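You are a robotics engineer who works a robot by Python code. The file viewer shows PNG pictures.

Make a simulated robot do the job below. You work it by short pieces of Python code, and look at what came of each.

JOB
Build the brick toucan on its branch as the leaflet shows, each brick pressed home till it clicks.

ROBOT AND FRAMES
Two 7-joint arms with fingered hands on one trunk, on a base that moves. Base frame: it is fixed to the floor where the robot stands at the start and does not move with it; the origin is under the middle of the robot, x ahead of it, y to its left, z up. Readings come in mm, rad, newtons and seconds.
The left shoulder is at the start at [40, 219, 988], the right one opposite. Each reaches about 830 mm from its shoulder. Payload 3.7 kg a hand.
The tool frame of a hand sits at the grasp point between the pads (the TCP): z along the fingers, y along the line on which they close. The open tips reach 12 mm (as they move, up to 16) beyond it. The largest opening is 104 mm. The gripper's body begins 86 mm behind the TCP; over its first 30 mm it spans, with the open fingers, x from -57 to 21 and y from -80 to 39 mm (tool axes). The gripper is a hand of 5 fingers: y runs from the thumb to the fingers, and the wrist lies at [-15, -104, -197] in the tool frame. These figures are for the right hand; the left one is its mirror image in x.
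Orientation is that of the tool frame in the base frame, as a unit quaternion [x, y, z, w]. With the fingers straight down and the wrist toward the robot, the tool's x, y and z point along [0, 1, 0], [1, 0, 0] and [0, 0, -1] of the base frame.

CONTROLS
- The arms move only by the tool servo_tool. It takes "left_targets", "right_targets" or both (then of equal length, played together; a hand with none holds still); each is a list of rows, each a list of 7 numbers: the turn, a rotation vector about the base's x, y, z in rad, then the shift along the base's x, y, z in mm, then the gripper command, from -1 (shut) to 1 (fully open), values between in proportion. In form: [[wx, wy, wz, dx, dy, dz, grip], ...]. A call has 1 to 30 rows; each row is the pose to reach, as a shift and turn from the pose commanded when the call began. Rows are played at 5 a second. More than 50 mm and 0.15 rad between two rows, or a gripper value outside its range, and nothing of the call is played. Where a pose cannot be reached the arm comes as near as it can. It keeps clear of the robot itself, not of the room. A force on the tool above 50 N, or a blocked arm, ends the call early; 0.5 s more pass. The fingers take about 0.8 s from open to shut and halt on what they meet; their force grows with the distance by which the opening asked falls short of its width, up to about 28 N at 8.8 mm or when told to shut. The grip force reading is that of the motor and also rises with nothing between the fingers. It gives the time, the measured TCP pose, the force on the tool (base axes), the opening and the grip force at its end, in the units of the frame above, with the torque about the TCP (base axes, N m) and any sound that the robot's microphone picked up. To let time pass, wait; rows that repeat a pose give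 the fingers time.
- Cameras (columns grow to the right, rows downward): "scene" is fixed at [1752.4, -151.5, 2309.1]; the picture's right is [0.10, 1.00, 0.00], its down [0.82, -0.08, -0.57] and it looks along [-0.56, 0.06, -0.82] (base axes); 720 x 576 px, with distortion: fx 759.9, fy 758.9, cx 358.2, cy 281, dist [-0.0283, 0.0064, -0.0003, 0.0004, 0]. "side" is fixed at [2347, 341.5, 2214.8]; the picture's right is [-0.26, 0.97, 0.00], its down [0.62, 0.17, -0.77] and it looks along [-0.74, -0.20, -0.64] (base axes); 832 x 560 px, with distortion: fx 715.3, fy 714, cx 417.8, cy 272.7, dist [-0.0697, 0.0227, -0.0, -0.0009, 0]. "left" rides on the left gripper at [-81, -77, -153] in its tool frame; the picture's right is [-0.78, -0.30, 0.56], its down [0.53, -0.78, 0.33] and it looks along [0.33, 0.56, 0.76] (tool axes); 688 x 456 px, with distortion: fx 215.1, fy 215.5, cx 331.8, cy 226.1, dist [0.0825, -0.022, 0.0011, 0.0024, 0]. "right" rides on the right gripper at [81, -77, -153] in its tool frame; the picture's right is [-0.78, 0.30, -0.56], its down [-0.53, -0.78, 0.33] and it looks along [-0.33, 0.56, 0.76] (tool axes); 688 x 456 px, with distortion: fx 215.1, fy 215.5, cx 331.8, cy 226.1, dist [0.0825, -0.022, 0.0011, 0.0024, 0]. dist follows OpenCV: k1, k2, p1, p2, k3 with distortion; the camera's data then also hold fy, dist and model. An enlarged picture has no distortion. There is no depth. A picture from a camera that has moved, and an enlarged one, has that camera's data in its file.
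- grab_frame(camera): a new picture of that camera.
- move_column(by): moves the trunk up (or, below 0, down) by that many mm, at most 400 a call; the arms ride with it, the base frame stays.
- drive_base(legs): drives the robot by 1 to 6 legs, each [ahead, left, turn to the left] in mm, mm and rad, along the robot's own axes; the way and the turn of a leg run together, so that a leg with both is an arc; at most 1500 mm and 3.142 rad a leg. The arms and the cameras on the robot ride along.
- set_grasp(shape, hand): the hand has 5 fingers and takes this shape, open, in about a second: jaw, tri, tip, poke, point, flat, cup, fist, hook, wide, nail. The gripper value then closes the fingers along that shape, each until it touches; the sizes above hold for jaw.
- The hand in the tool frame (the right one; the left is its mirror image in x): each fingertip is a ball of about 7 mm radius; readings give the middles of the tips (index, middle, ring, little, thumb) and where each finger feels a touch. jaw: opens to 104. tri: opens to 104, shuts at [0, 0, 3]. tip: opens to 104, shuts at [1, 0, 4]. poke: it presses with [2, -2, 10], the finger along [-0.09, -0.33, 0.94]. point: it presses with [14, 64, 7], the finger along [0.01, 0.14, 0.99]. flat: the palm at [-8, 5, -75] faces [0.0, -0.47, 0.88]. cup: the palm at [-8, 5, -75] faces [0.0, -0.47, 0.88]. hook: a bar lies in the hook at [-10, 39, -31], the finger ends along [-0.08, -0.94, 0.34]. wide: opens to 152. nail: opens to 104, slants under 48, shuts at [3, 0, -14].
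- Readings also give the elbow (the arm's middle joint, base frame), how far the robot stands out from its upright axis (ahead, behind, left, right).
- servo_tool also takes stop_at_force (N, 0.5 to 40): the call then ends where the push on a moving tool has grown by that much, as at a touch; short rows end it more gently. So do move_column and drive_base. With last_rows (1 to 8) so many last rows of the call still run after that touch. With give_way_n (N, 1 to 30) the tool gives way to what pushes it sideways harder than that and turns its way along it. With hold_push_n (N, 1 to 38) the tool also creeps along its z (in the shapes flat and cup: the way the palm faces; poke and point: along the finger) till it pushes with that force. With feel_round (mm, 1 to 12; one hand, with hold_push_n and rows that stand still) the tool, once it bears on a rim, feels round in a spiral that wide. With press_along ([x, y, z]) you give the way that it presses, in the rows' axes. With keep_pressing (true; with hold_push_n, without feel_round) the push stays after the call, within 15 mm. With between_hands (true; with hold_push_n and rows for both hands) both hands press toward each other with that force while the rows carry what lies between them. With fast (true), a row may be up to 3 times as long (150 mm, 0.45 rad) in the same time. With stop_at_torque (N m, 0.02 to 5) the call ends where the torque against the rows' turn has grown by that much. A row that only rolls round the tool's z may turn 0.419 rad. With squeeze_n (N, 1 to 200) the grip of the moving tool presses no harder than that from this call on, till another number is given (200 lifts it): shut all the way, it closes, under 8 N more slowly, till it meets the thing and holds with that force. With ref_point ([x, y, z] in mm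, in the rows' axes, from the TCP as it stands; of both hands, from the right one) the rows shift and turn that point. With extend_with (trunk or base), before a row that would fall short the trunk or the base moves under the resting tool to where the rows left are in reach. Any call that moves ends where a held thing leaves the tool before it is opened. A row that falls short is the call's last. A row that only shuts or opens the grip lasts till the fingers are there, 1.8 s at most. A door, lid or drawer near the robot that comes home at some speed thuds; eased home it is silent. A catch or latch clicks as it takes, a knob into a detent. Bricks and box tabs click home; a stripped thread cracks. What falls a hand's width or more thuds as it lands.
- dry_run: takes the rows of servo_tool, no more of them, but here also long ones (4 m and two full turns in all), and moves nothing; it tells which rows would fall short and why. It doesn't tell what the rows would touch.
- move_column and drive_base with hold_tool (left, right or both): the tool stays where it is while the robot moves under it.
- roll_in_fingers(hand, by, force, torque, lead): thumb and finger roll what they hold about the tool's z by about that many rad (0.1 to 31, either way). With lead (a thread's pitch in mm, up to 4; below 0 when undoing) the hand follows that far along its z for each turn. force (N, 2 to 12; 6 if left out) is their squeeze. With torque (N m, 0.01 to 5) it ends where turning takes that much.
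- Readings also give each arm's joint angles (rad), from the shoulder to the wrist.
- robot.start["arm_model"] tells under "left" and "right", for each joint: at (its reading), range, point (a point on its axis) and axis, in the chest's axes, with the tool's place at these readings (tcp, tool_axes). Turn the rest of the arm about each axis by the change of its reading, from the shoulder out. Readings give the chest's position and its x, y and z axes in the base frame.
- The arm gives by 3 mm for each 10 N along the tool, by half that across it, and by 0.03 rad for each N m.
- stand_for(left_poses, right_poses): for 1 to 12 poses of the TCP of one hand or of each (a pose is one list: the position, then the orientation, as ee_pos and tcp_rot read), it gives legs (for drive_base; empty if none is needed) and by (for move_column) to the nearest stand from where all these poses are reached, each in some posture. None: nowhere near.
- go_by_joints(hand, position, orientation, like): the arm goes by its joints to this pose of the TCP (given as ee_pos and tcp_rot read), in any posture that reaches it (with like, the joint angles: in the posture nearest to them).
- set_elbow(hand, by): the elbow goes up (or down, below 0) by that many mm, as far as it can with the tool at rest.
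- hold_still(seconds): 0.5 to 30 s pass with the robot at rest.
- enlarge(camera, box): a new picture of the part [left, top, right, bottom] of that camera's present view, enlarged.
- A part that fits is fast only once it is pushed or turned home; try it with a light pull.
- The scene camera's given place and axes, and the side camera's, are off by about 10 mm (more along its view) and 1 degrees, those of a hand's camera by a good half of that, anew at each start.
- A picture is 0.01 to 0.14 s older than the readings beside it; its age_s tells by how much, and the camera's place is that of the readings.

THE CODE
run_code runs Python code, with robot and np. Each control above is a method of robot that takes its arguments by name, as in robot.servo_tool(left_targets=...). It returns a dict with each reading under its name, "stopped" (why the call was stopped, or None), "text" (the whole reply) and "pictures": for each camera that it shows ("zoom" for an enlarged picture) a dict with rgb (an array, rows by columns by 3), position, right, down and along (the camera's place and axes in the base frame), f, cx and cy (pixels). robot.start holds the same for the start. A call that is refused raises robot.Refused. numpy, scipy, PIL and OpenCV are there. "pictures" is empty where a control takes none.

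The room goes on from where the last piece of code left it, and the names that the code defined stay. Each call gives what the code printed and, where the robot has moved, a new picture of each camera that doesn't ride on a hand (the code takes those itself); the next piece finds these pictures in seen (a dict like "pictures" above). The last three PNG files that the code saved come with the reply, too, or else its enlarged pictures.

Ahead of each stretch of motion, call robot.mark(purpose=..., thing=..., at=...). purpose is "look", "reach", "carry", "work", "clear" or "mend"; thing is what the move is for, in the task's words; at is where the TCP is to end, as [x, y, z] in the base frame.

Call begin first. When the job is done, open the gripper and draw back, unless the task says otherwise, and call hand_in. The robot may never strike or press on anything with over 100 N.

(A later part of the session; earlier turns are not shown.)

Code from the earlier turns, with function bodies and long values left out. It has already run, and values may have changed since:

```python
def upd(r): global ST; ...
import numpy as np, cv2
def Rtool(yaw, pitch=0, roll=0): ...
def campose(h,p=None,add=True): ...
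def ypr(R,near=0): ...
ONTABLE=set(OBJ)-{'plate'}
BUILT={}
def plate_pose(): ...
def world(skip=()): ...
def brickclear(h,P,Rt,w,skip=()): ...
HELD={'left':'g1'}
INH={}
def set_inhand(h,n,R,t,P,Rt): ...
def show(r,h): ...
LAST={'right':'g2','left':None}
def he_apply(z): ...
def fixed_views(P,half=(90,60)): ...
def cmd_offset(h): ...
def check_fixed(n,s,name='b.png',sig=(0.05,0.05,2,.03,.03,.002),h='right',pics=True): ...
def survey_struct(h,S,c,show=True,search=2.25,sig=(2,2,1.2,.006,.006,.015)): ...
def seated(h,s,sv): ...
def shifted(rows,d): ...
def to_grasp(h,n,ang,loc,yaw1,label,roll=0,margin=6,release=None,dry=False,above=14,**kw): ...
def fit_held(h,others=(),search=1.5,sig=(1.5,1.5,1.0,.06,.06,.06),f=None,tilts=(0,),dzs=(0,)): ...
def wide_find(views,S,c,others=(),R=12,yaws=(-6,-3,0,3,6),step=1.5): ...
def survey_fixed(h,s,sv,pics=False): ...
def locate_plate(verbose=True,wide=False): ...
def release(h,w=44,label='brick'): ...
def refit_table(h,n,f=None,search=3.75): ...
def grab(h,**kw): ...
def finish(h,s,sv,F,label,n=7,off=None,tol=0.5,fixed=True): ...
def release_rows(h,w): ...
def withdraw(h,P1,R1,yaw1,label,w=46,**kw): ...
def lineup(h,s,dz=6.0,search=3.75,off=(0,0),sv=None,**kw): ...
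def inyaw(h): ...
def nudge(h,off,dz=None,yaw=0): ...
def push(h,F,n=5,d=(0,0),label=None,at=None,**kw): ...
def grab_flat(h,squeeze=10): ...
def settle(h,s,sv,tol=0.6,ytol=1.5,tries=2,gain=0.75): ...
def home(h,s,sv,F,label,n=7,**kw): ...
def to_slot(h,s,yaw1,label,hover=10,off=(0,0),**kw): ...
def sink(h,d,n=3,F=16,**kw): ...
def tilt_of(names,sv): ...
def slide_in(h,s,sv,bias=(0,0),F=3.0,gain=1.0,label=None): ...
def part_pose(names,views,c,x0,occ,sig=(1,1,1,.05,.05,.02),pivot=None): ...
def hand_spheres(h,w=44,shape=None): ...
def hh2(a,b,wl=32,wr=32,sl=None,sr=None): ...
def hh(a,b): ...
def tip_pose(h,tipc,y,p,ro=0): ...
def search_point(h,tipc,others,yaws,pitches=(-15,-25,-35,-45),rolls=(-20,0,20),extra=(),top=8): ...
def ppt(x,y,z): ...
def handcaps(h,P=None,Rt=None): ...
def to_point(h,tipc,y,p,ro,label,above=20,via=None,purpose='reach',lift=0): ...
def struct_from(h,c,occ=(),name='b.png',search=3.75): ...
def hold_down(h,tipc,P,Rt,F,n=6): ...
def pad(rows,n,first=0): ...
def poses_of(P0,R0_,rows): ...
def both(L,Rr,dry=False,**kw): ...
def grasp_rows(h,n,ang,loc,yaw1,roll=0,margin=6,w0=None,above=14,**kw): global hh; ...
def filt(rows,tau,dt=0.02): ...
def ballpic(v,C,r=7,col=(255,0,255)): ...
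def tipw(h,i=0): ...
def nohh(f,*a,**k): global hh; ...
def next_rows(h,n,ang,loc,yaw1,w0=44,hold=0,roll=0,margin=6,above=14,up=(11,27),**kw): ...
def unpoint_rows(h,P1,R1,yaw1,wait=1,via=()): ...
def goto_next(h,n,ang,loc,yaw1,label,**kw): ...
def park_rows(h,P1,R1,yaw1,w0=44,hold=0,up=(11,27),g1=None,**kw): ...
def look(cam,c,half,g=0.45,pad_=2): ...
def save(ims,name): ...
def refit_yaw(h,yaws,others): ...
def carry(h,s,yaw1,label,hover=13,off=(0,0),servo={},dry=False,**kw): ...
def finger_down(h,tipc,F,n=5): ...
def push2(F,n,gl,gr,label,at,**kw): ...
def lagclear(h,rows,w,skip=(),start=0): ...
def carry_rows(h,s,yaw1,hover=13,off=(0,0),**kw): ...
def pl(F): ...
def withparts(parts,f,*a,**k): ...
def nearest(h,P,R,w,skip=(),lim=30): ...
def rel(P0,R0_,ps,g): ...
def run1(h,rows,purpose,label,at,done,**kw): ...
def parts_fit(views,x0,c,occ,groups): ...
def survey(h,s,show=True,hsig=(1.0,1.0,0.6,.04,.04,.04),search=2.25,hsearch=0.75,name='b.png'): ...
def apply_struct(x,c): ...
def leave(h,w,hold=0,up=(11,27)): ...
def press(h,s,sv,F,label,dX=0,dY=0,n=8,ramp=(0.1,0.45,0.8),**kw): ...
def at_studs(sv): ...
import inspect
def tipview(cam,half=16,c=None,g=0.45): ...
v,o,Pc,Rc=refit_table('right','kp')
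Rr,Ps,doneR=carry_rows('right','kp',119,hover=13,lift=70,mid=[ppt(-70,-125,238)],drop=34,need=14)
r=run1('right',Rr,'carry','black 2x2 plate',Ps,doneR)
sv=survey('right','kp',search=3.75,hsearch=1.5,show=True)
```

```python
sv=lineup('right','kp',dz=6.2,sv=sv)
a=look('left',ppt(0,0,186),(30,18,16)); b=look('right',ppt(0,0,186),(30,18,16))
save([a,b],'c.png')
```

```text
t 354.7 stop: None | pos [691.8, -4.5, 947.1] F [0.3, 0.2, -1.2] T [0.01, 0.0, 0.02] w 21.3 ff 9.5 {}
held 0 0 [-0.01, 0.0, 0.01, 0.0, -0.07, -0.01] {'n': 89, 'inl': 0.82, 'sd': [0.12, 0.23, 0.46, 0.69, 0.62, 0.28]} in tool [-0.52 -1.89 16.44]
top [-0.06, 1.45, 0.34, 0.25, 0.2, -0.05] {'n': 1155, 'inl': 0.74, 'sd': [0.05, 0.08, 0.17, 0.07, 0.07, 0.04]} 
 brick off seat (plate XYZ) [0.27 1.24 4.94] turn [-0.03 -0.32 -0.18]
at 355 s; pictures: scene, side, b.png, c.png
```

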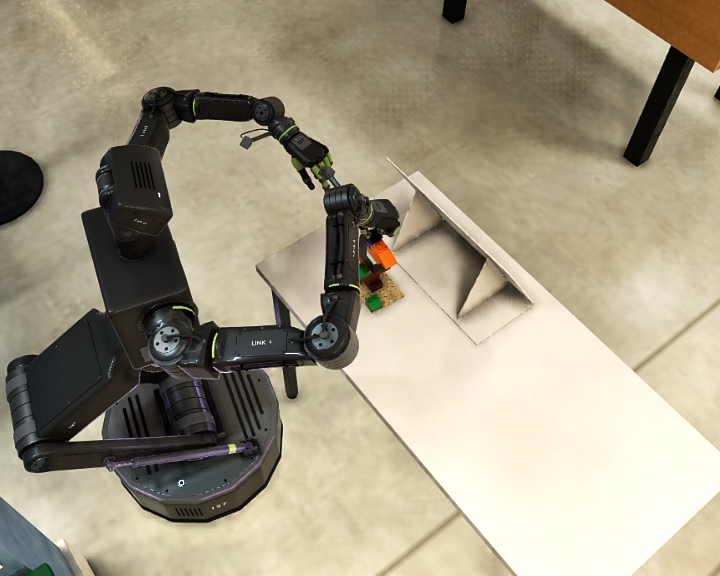

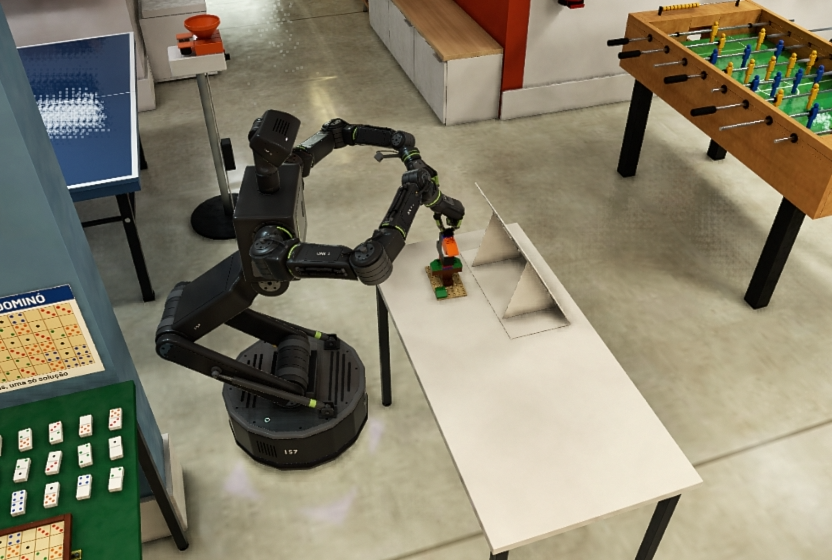

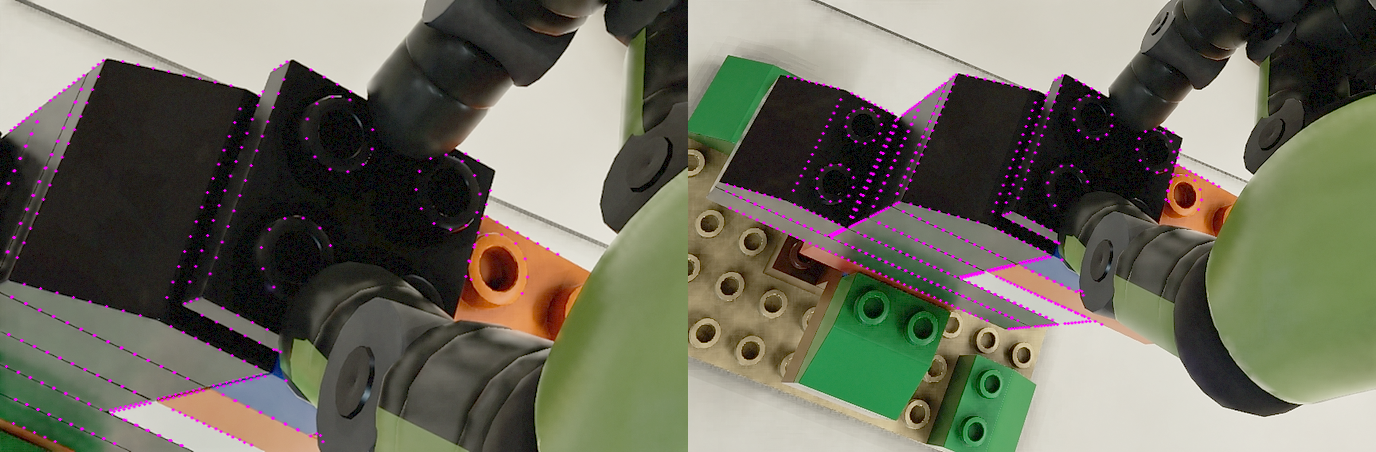

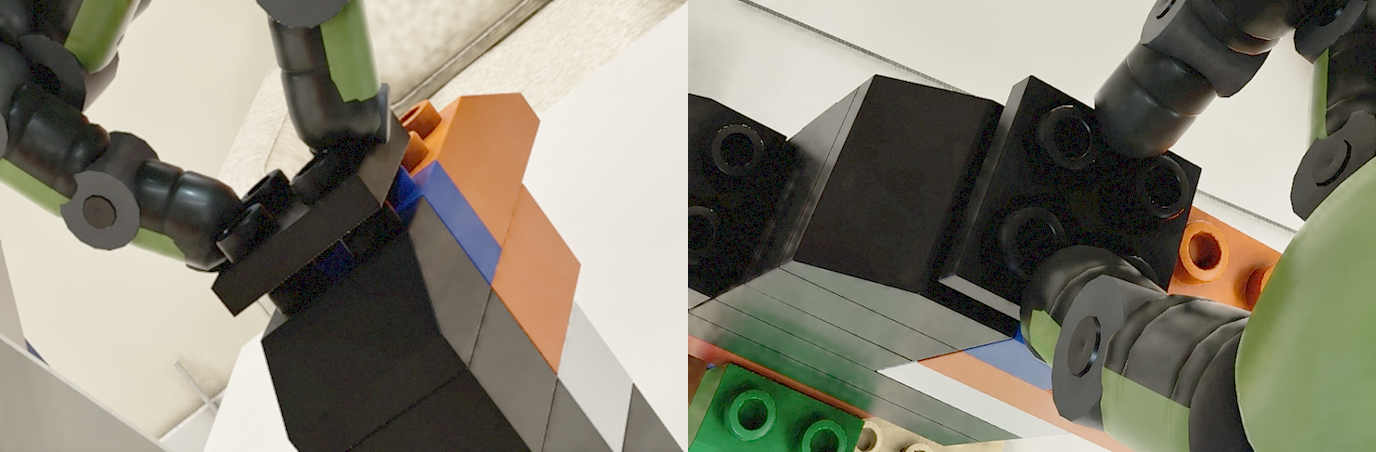

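```python
apply_struct(sv['x'],sv['c']); sv=slide_in('right','kp',sv,F=2.5,gain=1.15,label='black 2x2 plate')
a=look('left',ppt(0,0,186),(30,18,16)); b=look('right',ppt(0,0,186),(30,18,16))
save([a,b],'c.png')
```

```text
t 355.7 stop: None | pos [690.6, -5.4, 944.4] F [0.3, 1.2, 1.4] T [0.03, 0.02, -0.02] w 21.3 ff 9.6 {}
[] None [1.2, 15.7, 2.8] [0.1, -16.6, 2.4]
held 0 0 [0.06, 0.02, 0.02, -0.05, 0.2, 0.01] {'n': 92, 'inl': 0.82, 'sd': [0.15, 0.33, 0.68, 0.81, 0.69, 0.29]} in tool [-0.53 -1.89 16.41]
top [0.51, -1.25, 0.62, 0.23, 0.22, 0.03] {'n': 1146, 'inl': 0.77, 'sd': [0.04, 0.08, 0.17, 0.07, 0.07, 0.04]} 
 brick off seat (plate XYZ) [0.13 0.07 3.29] turn [ 0.05 -0.05 -0.21]
at 356 s; pictures: scene, side, b.png, c.png
```

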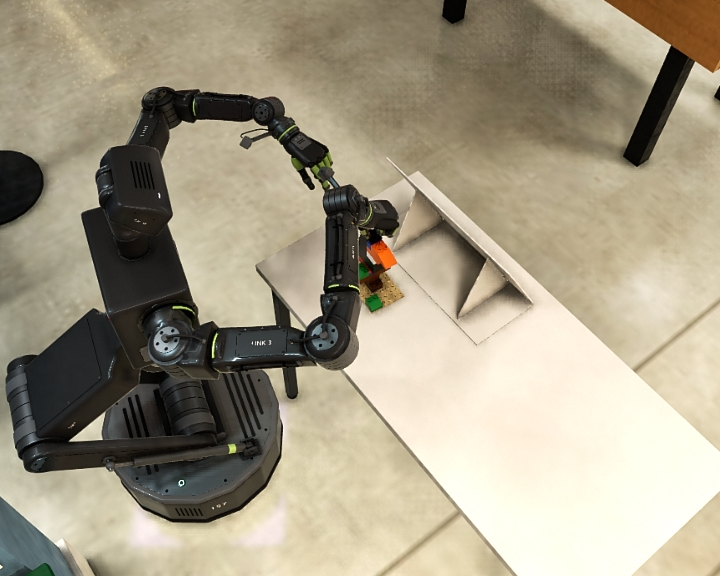

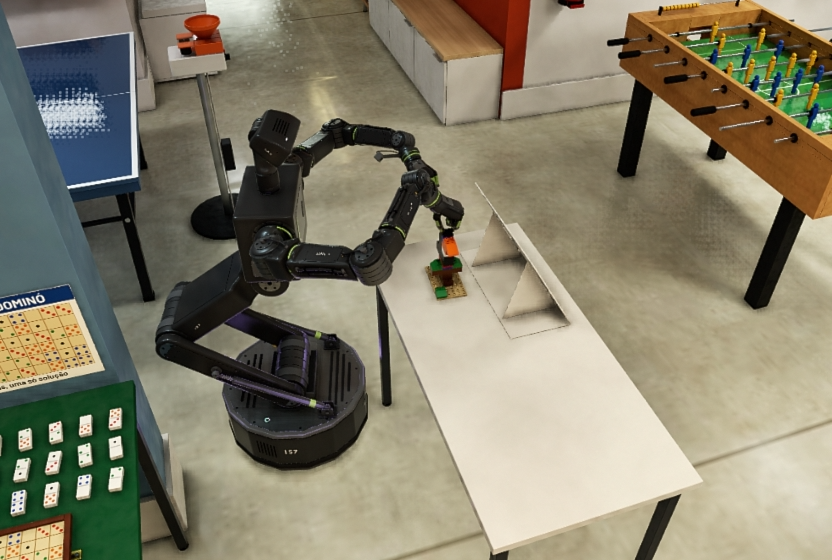

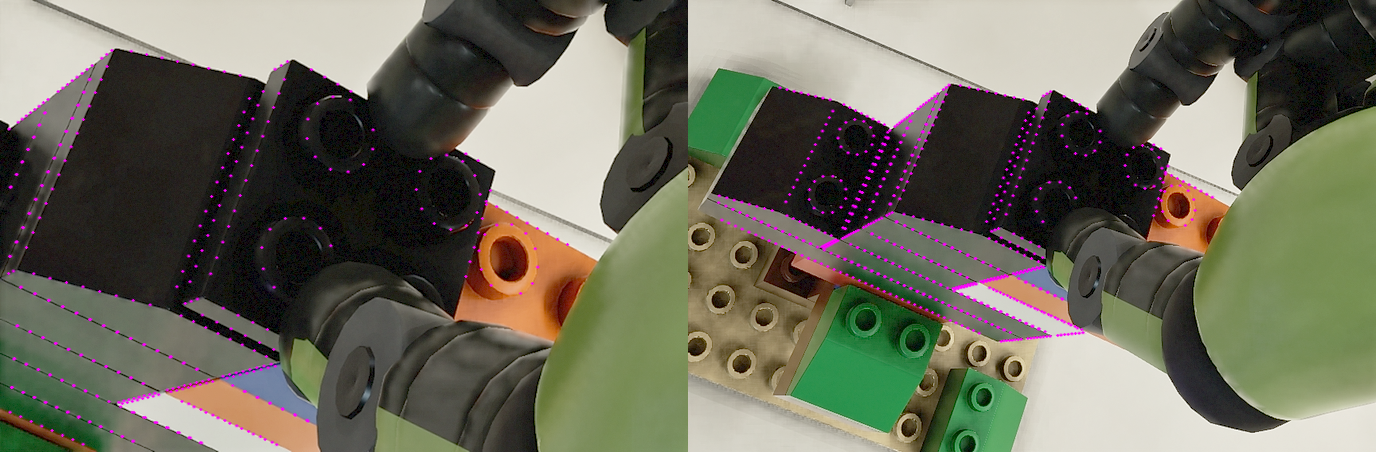

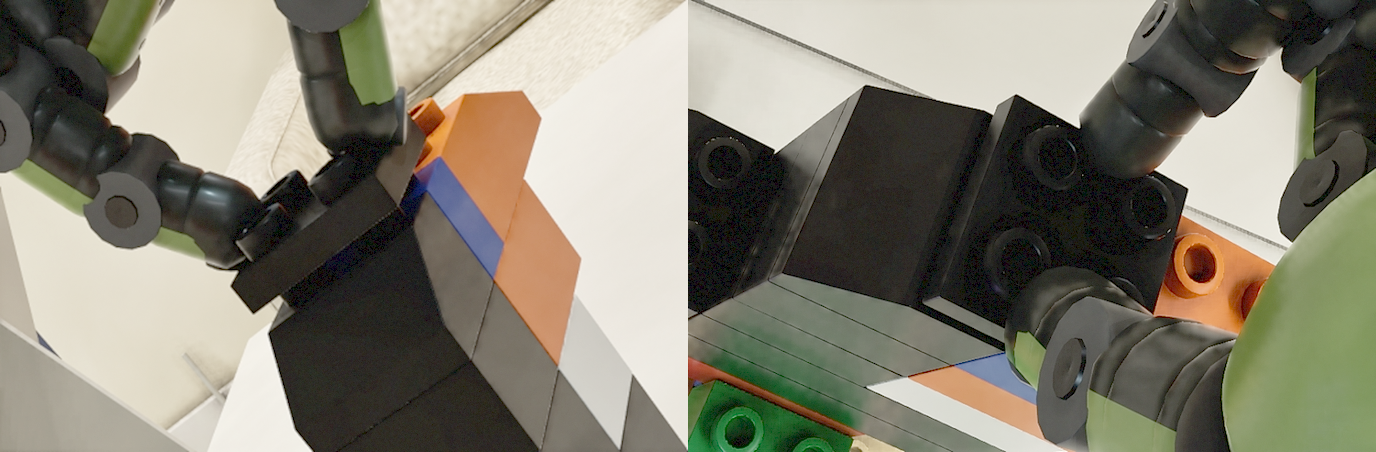

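```python
apply_struct(sv['x'],sv['c']); sv=press('right','kp',sv,15,'black 2x2 plate',dX=1.0,dY=0.0,n=8)
a=look('left',ppt(0,0,186),(30,18,16)); b=look('right',ppt(0,0,186),(30,18,16))
save([a,b],'c.png')
```

```text
t 357.4 stop: None | pos [692.8, -5.0, 941.1] F [-0.2, -0.9, 14.6] T [-0.07, -0.03, 0.0] w 21.7 ff 10.3 {'heard': 'click'}
['heard: click'] [-0.56, -0.64, 13.09] [1.5, 14.3, 2.0] [0.1, -16.6, 2.4]
force on tool, plate axes [-0.6 -0.7 14.6] [-0.8 -0.3 13.1]
held 0 0 [0.09, -0.28, 0.38, -0.02, -0.21, -0.13] {'n': 86, 'inl': 0.71, 'sd': [0.18, 0.39, 0.78, 0.88, 0.73, 0.3]} in tool [-0.49 -2.2  16.03]
top [-0.17, 1.35, -0.05, 0.24, 0.31, -0.05] {'n': 1136, 'inl': 0.7, 'sd': [0.04, 0.09, 0.17, 0.07, 0.07, 0.04]} 
 brick off seat (plate XYZ) [ 0.22  0.2  -0.5 ] turn [ 0.4  -0.15 -0.27]
HEARD click
at 357 s; pictures: scene, side, b.png, c.png
```

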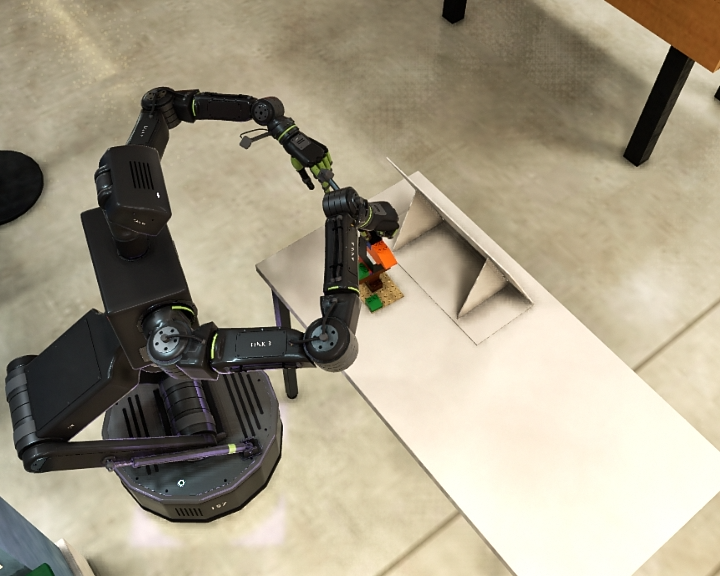

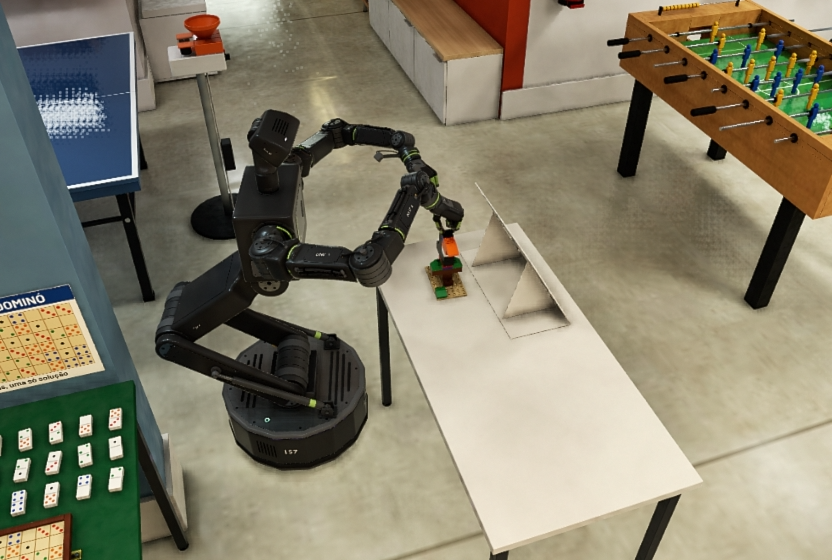

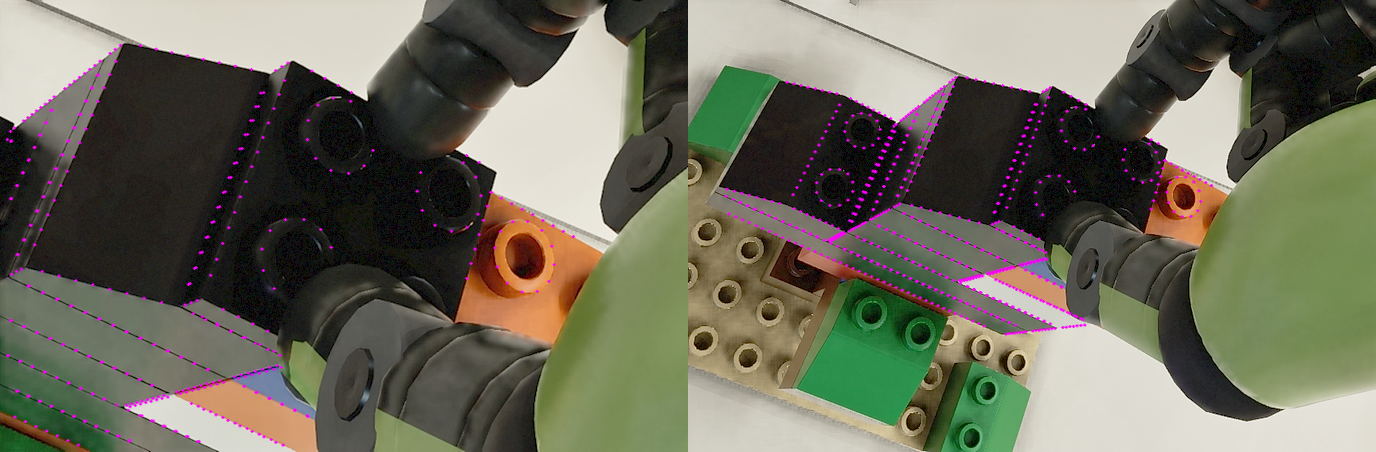

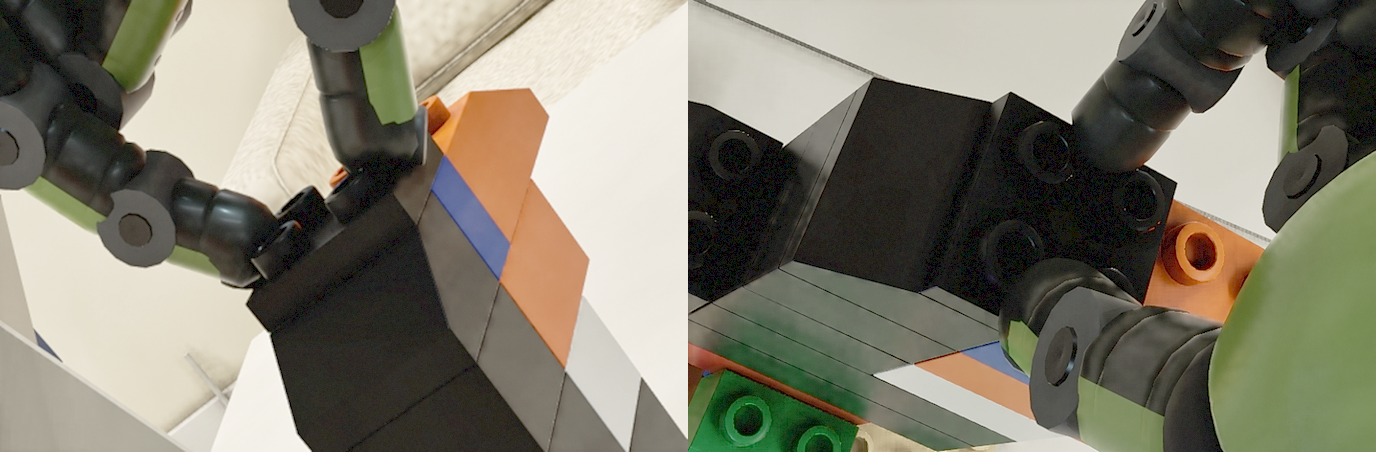

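```python
seated('right','kp',sv)
UNL=(-0.8,0.1)
print(cmd_offset('right').mean(0), ypr(campose('right')[1],117))
P1=np.array([815,-75,985.]); R1=Rtool(120,0,0)
Rp=park_rows('right',P1,R1,120,w0=46,up=(12,30))
print(np.round(np.array(Rp),2)); print(robot.dry_run(right_targets=Rp)['text'])
```

```text
[ 1.76 -0.45 -9.85] [115.9    0.45   4.64]
plan rows 6 extra 0 clear [49, 45, 52, 62, 74, 81] leaf 87 other hand 999
[[  0.     0.     0.    -0.61  -0.22   6.68  -1.  ]
 [  0.     0.     0.    -0.76  -0.28   9.55  -0.12]
 [  0.     0.     0.    -0.76  -0.28  10.55  -0.12]
 [  0.     0.     0.    -0.76  -0.28  21.55  -0.12]
 [  0.     0.     0.    -0.76  -0.28  39.55  -0.12]
 [  0.    -0.     0.     4.21  -2.98  57.81  -0.12]
 [  0.01  -0.02   0.02  33.56 -19.87  60.34  -0.12]
 [  0.03  -0.04   0.04  66.87 -39.03  58.39  -0.12]
 [  0.04  -0.06   0.06  93.28 -54.22  56.28  -0.12]
 [  0.04  -0.07   0.07 111.36 -64.63  54.84  -0.12]
 [  0.04  -0.07   0.07 121.12 -70.24  54.07  -0.12]]
every row is in reach
right fingertips at the last pose, as now bent (base frame): [[807.0, -64.0, 982.0], [823.0, -74.0, 1043.0], [839.0, -67.0, 1050.0], [849.0, -62.0, 1055.0], [823.0, -89.0, 983.0]]
at 357 s; pictures: scene, side
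```

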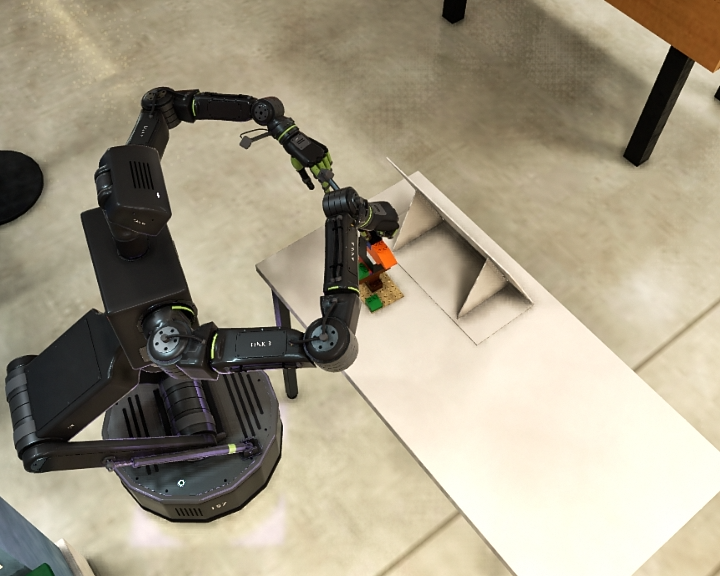

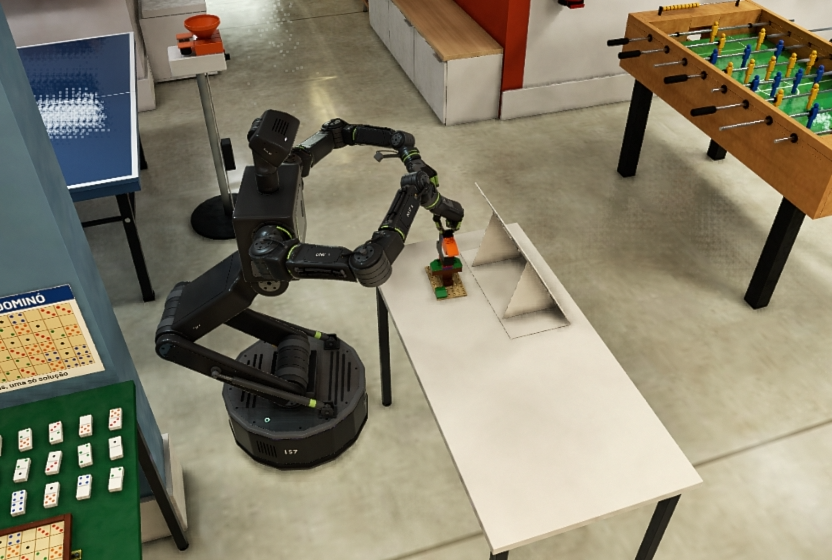

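```python
P1=ppt(95,-165,215); R1=Rtool(120,0,0)
Rp=park_rows('right',P1,R1,120,w0=46,up=(12,30),g1=1.0)
print(np.round(np.array(Rp),2))
print([int(brickclear('right',*q,104)) for q in poses_of(*campose('right'),Rp)][5:])
r=run1('right',Rp,'clear','finished toucan',P1,lambda:None); print(r.get('heard'),r['right_elbow'])
print(locate_plate())
a=look('right',ppt(0,0,100),(70,40,100)); b=look('left',ppt(0,0,100),(70,40,100))
save([a,b],'c.png')
```

```text
0)), (array([ 878.28,  -82.21, 1012.87]), np.float64(10.0)), (array([ 876.76,  -79.6 , 1014.84]), np.float64(10.166666666666666)), (array([ 875.25,  -77.  , 1016.82]), np.float64(10.333333333333334)), (array([ 873.74,  -74.39, 1018.8 ]), np.float64(10.5)), (array([ 872.23,  -71.78, 1020.78]), np.float64(10.666666666666666)), (array([ 870.72,  -69.17, 1022.75]), np.float64(10.833333333333334)), (array([ 869.21,  -66.56, 1024.73]), np.float64(11.0)), (array([ 843.5 , -101.69, 1044.4 ]), np.float64(21.0)), (array([ 845.18, -104.6 , 1046.3 ]), np.float64(21.375)), (array([ 846.86, -107.51, 1048.2 ]), np.float64(21.75)), (array([ 848.54, -110.42, 1050.1 ]), np.float64(22.125)), (array([ 850.22, -113.33, 1052.  ]), np.float64(22.5)), (array([ 851.9 , -116.25, 1053.9 ]), np.float64(22.875)), (array([ 853.57, -119.16, 1055.8 ]), np.float64(23.25)), (array([ 855.25, -122.07, 1057.7 ]), np.float64(23.625)), (array([ 856.93, -124.98, 1059.6 ]), np.float64(24.0)), (array([ 856.93, -124.98, 1059.6 ]), np.float64(24.0)), (array([ 858.88, -128.35, 1060.18]), np.float64(24.333333333333332)), (array([ 860.82, -131.71, 1060.77]), np.float64(24.666666666666668)), (array([ 862.76, -135.07, 1061.35]), np.float64(25.0)), (array([ 864.7 , -138.44, 1061.94]), np.float64(25.333333333333332)), (array([ 866.65, -141.8 , 1062.52]), np.float64(25.666666666666668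)), (array([ 868.59, -145.16, 1063.1 ]), np.float64(26.0)), (array([ 870.53, -148.53, 1063.69]), np.float64(26.333333333333332)), (array([ 872.47, -151.89, 1064.27]), np.float64(26.666666666666668)), (array([ 874.42, -155.26, 1064.86]), np.float64(27.0)), (array([ 861.68,  -91.18, 1044.43]), np.float64(21.0)), (array([ 863.36,  -94.09, 1046.33]), np.float64(21.375)), (array([ 865.04,  -97.  , 1048.23]), np.float64(21.75)), (array([ 866.72,  -99.92, 1050.13]), np.float64(22.125)), (array([ 868.4 , -102.83, 1052.03]), np.float64(22.5)), (array([ 870.08, -105.74, 1053.93]), np.float64(22.875)), (array([ 871.76, -108.65, 1055.83]), np.float64(23.25)), (array([ 873.44, -111.56, 1057.73]), np.float64(23.625)), (array([ 875.12, -114.47, 1059.63]), np.float64(24.0)), (array([ 875.12, -114.47, 1059.63]), np.float64(24.0)), (array([ 877.06, -117.84, 1060.22]), np.float64(24.333333333333332)), (array([ 879. , -121.2, 1060.8]), np.float64(24.666666666666668)), (array([ 880.94, -124.57, 1061.39]), np.float64(25.0)), (array([ 882.89, -127.93, 1061.97]), np.float64(25.333333333333332)), (array([ 884.83, -131.29, 1062.56]), np.float64(25.666666666666668)), (array([ 886.77, -134.66, 1063.14]), np.float64(26.0)), (array([ 888.71, -138.02, 1063.72]), np.float64(26.333333333333332)), (array([ 890.66, -141.39, 1064.31]), np.float64(26.666666666666668)), (array([ 892.6 , -144.75, 1064.89]), np.float64(27.0)), (array([ 879.87,  -80.68, 1044.47]), np.float64(21.0)), (array([ 881.55,  -83.59, 1046.37]), np.float64(21.375)), (array([ 883.22,  -86.5 , 1048.27]), np.float64(21.75)), (array([ 884.9 ,  -89.41, 1050.17]), np.float64(22.125)), (array([ 886.58,  -92.32, 1052.07]), np.float64(22.5)), (array([ 888.26,  -95.23, 1053.97]), np.float64(22.875)), (array([ 889.94,  -98.14, 1055.87]), np.float64(23.25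)), (array([ 891.62, -101.06, 1057.77]), np.float64(23.625)), (array([ 893.3 , -103.97, 1059.67]), np.float64(24.0)), (array([ 893.3 , -103.97, 1059.67]), np.float64(24.0)), (array([ 895.24, -107.33, 1060.25]), np.float64(24.333333333333332)), (array([ 897.18, -110.7 , 1060.84]), np.float64(24.666666666666668)), (array([ 899.13, -114.06, 1061.42]), np.float64(25.0)), (array([ 901.07, -117.42, 1062.01]), np.float64(25.333333333333332)), (array([ 903.01, -120.79, 1062.59]), np.float64(25.666666666666668)), (array([ 904.95, -124.15, 1063.17]), np.float64(26.0)), (array([ 906.9 , -127.52, 1063.76]), np.float64(26.333333333333332)), (array([ 908.84, -130.88, 1064.34]), np.float64(26.666666666666668)), (array([ 910.78, -134.24, 1064.93]), np.float64(27.0)), (array([ 862.83, -149.23, 1039.56]), 21.5)], ('G', 3.0, 0.7): array([[[109.03, 113.95,  72.85],
        [110.94, 116.3 ,  73.65],
        [116.54, 123.11,  76.12],
        ...,
        [181.75, 174.36, 150.87],
        [181.86, 174.51, 151.01],
        [181.9 , 174.57, 151.07]],

       [[109.86, 115.05,  73.01],
        [111.8 , 117.42,  73.86],
        [117.47, 124.27,  76.44],
        ...,
        [181.76, 174.38, 150.89],
        [181.88, 174.53, 151.03],
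        [181.92, 174.59, 151.09]],

       [[112.4 , 118.37,  73.64],
        [114.41, 120.78,  74.6 ],
        [120.25, 127.71,  77.46],
        ...,
        [181.8 , 174.43, 150.94],
        [181.92, 174.58, 151.09],
        [181.96, 174.64, 151.14]],

       ...,

       [[ 49.09,  46.33,  37.69],
        [ 49.07,  46.3 ,  37.68],
        [ 49.  ,  46.21,  37.66],
        ...,
        [226.51, 217.93, 199.39],
        [226.93, 218.35, 199.75],
        [227.06, 218.48, 199.86]],

       [[ 49.15,  46.43,  37.77],
        [ 49.13,  46.4 ,  37.77],
        [ 49.05,  46.31,  37.74],
        ...,
        [226.61, 218.06, 199.46],
        [226.99, 218.45, 199.79],
        [227.11, 218.57, 199.89]],

       [[ 49.17,  46.47,  37.8 ],
        [ 49.15,  46.44,  37.8 ],
        [ 49.07,  46.35,  37.77],
        ...,
        [226.64, 218.1 , 199.48],
        [227.01, 218.48, 199.81],
        [227.13, 218.6 , 199.9 ]]], shape=(563, 832, 3), dtype=float32), ('T', 3.0): array([[[ 0.  ,  0.  ,  0.  ],
        [12.75,  0.  ,  0.  ],
        [46.67,  0.  ,  0.  ],
        ...,
        [ 0.03,  0.  ,  0.  ],
        [ 0.01,  0.  ,  0.  ],
        [ 0.  ,  0.  ,  0.  ]],

       [[ 0.  ,  0.  ,  2.69],
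        [13.  ,  5.98,  2.79],
        [47.31, 11.96,  3.04],
        ...,
        [ 0.03,  0.01,  0.  ],
        [ 0.01,  0.  ,  0.  ],
        [ 0.  ,  0.  ,  0.  ]],

       [[ 0.  ,  0.  , 11.03],
        [13.63, 12.36, 11.33],
        [48.84, 24.18, 12.03],
        ...,
        [ 0.03,  0.01,  0.  ],
        [ 0.01,  0.01,  0.  ],
        [ 0.  ,  0.  ,  0.  ]],

       ...,

       [[ 0.  ,  0.  ,  0.01],
        [ 0.  , -0.  ,  0.01],
        [ 0.01, -0.01,  0.01],
        ...,
        [ 0.35,  0.09,  0.02],
        [ 0.07,  0.03,  0.01],
        [ 0.  ,  0.  ,  0.01]],

       [[ 0.  ,  0.  ,  0.  ],
        [ 0.  , -0.  ,  0.  ],
        [ 0.01, -0.  ,  0.  ],
        ...,
        [ 0.3 ,  0.04,  0.01],
        [ 0.06,  0.01,  0.  ],
        [ 0.  ,  0.  ,  0.  ]],

       [[ 0.  ,  0.  ,  0.  ],
        [ 0.  ,  0.  ,  0.  ],
        [ 0.01,  0.  ,  0.  ],
        ...,
        [ 0.29,  0.  ,  0.  ],
        [ 0.06,  0.  ,  0.  ],
        [ 0.  ,  0.  ,  0.  ]]], shape=(563, 832, 3), dtype=float32), ('G', 1.0, 0.7): array([[[103.81,  99.09,  87.32],
        [102.04,  98.14,  84.2 ],
        [ 94.97,  94.05,  71.65],
        ...,
        [181.44, 173.84, 150.64],
        [181.96, 175.  , 151.38],
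        [182.26, 175.68, 151.84]],

       [[103.03,  98.89,  86.21],
        [100.48,  97.34,  81.85],
        [ 93.19,  93.34,  68.06],
        ...,
        [181.67, 174.17, 150.82],
        [182.03, 175.02, 151.36],
        [182.23, 175.52, 151.7 ]],

       [[100.32,  97.15,  81.87],
        [ 96.27,  94.57,  74.8 ],
        [ 90.38,  92.83,  60.41],
        ...,
        [182.04, 174.71, 151.11],
        [182.12, 174.93, 151.23],
        [182.17, 175.07, 151.32]],

       ...,

       [[ 49.68,  47.07,  38.3 ],
        [ 49.5 ,  46.9 ,  37.98],
        [ 49.16,  46.59,  37.6 ],
        ...,
        [227.43, 219.04, 200.21],
        [227.54, 219.02, 200.24],
        [227.55, 218.99, 200.26]],

       [[ 49.57,  47.08,  38.21],
        [ 49.48,  46.98,  37.95],
        [ 49.38,  46.86,  37.73],
        ...,
        [227.43, 219.2 , 200.29],
        [227.41, 219.22, 200.15],
        [227.35, 219.16, 200.04]],

       [[ 49.64,  47.17,  38.22],
        [ 49.57,  47.08,  38.  ],
        [ 49.54,  47.04,  37.89],
        ...,
        [227.39, 219.24, 200.3 ],
        [227.33, 219.31, 200.09],
        [227.27, 219.27, 199.93]]], shape=(563, 832, 3), dtype=float32)}]
at 366 s; pictures: scene, side, c.png
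```

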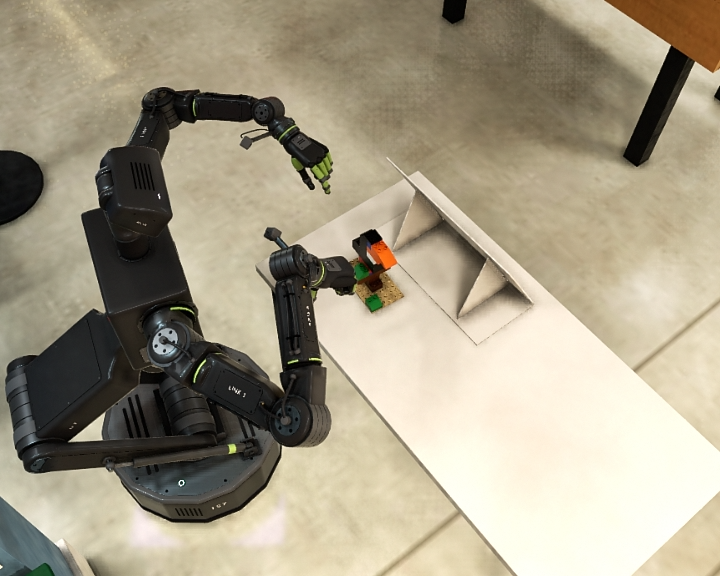

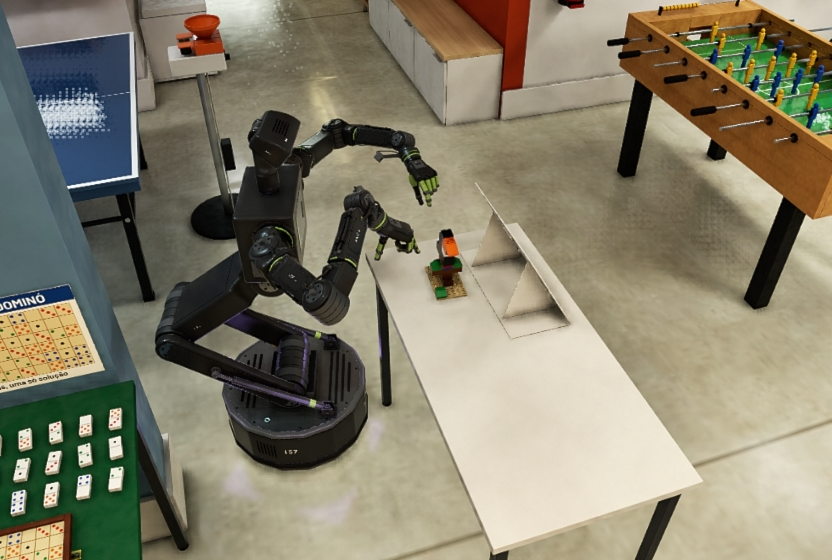

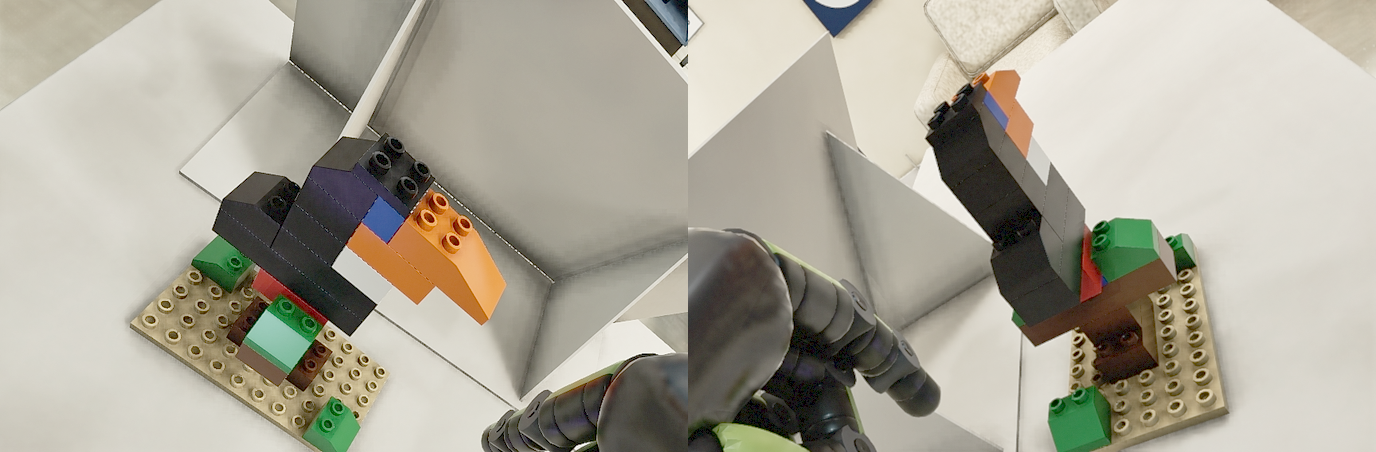

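```python
print('heard on withdrawal:',r.get('heard'),'stopped:',r.get('stopped'),'width',r['right_width'],'pos',r['right_ee_pos'])
print(BUILT, HELD, ONTABLE)
print(plate_pose()[2] if len(plate_pose())>2 else plate_pose())
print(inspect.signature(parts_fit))
ims=[look('right',ppt(10,-16,165),(48,4,30),g=0.4),look('right',ppt(-8,-16,100),(52,4,36),g=0.4)]
save(ims,'a.png')
ims=[look('left',ppt(0,0,160),(40,18,36),g=0.4),look('left',ppt(-8,0,95),(45,40,36),g=0.4)]
save(ims,'b.png')
ims=[look('right',ppt(0,0,30),(66,34,32),g=0.45),look('left',ppt(0,0,32),(66,34,34),g=0.45)]
save(ims,'c.png')
```

```text
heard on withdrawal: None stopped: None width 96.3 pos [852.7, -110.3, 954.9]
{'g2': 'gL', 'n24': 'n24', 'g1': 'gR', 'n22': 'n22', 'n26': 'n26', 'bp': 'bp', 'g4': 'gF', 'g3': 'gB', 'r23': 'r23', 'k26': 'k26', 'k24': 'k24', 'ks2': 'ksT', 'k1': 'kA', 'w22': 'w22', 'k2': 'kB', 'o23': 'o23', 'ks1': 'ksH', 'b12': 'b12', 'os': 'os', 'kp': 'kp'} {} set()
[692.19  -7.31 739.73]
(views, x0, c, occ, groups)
at 374 s; pictures: a.png, b.png, c.png
```

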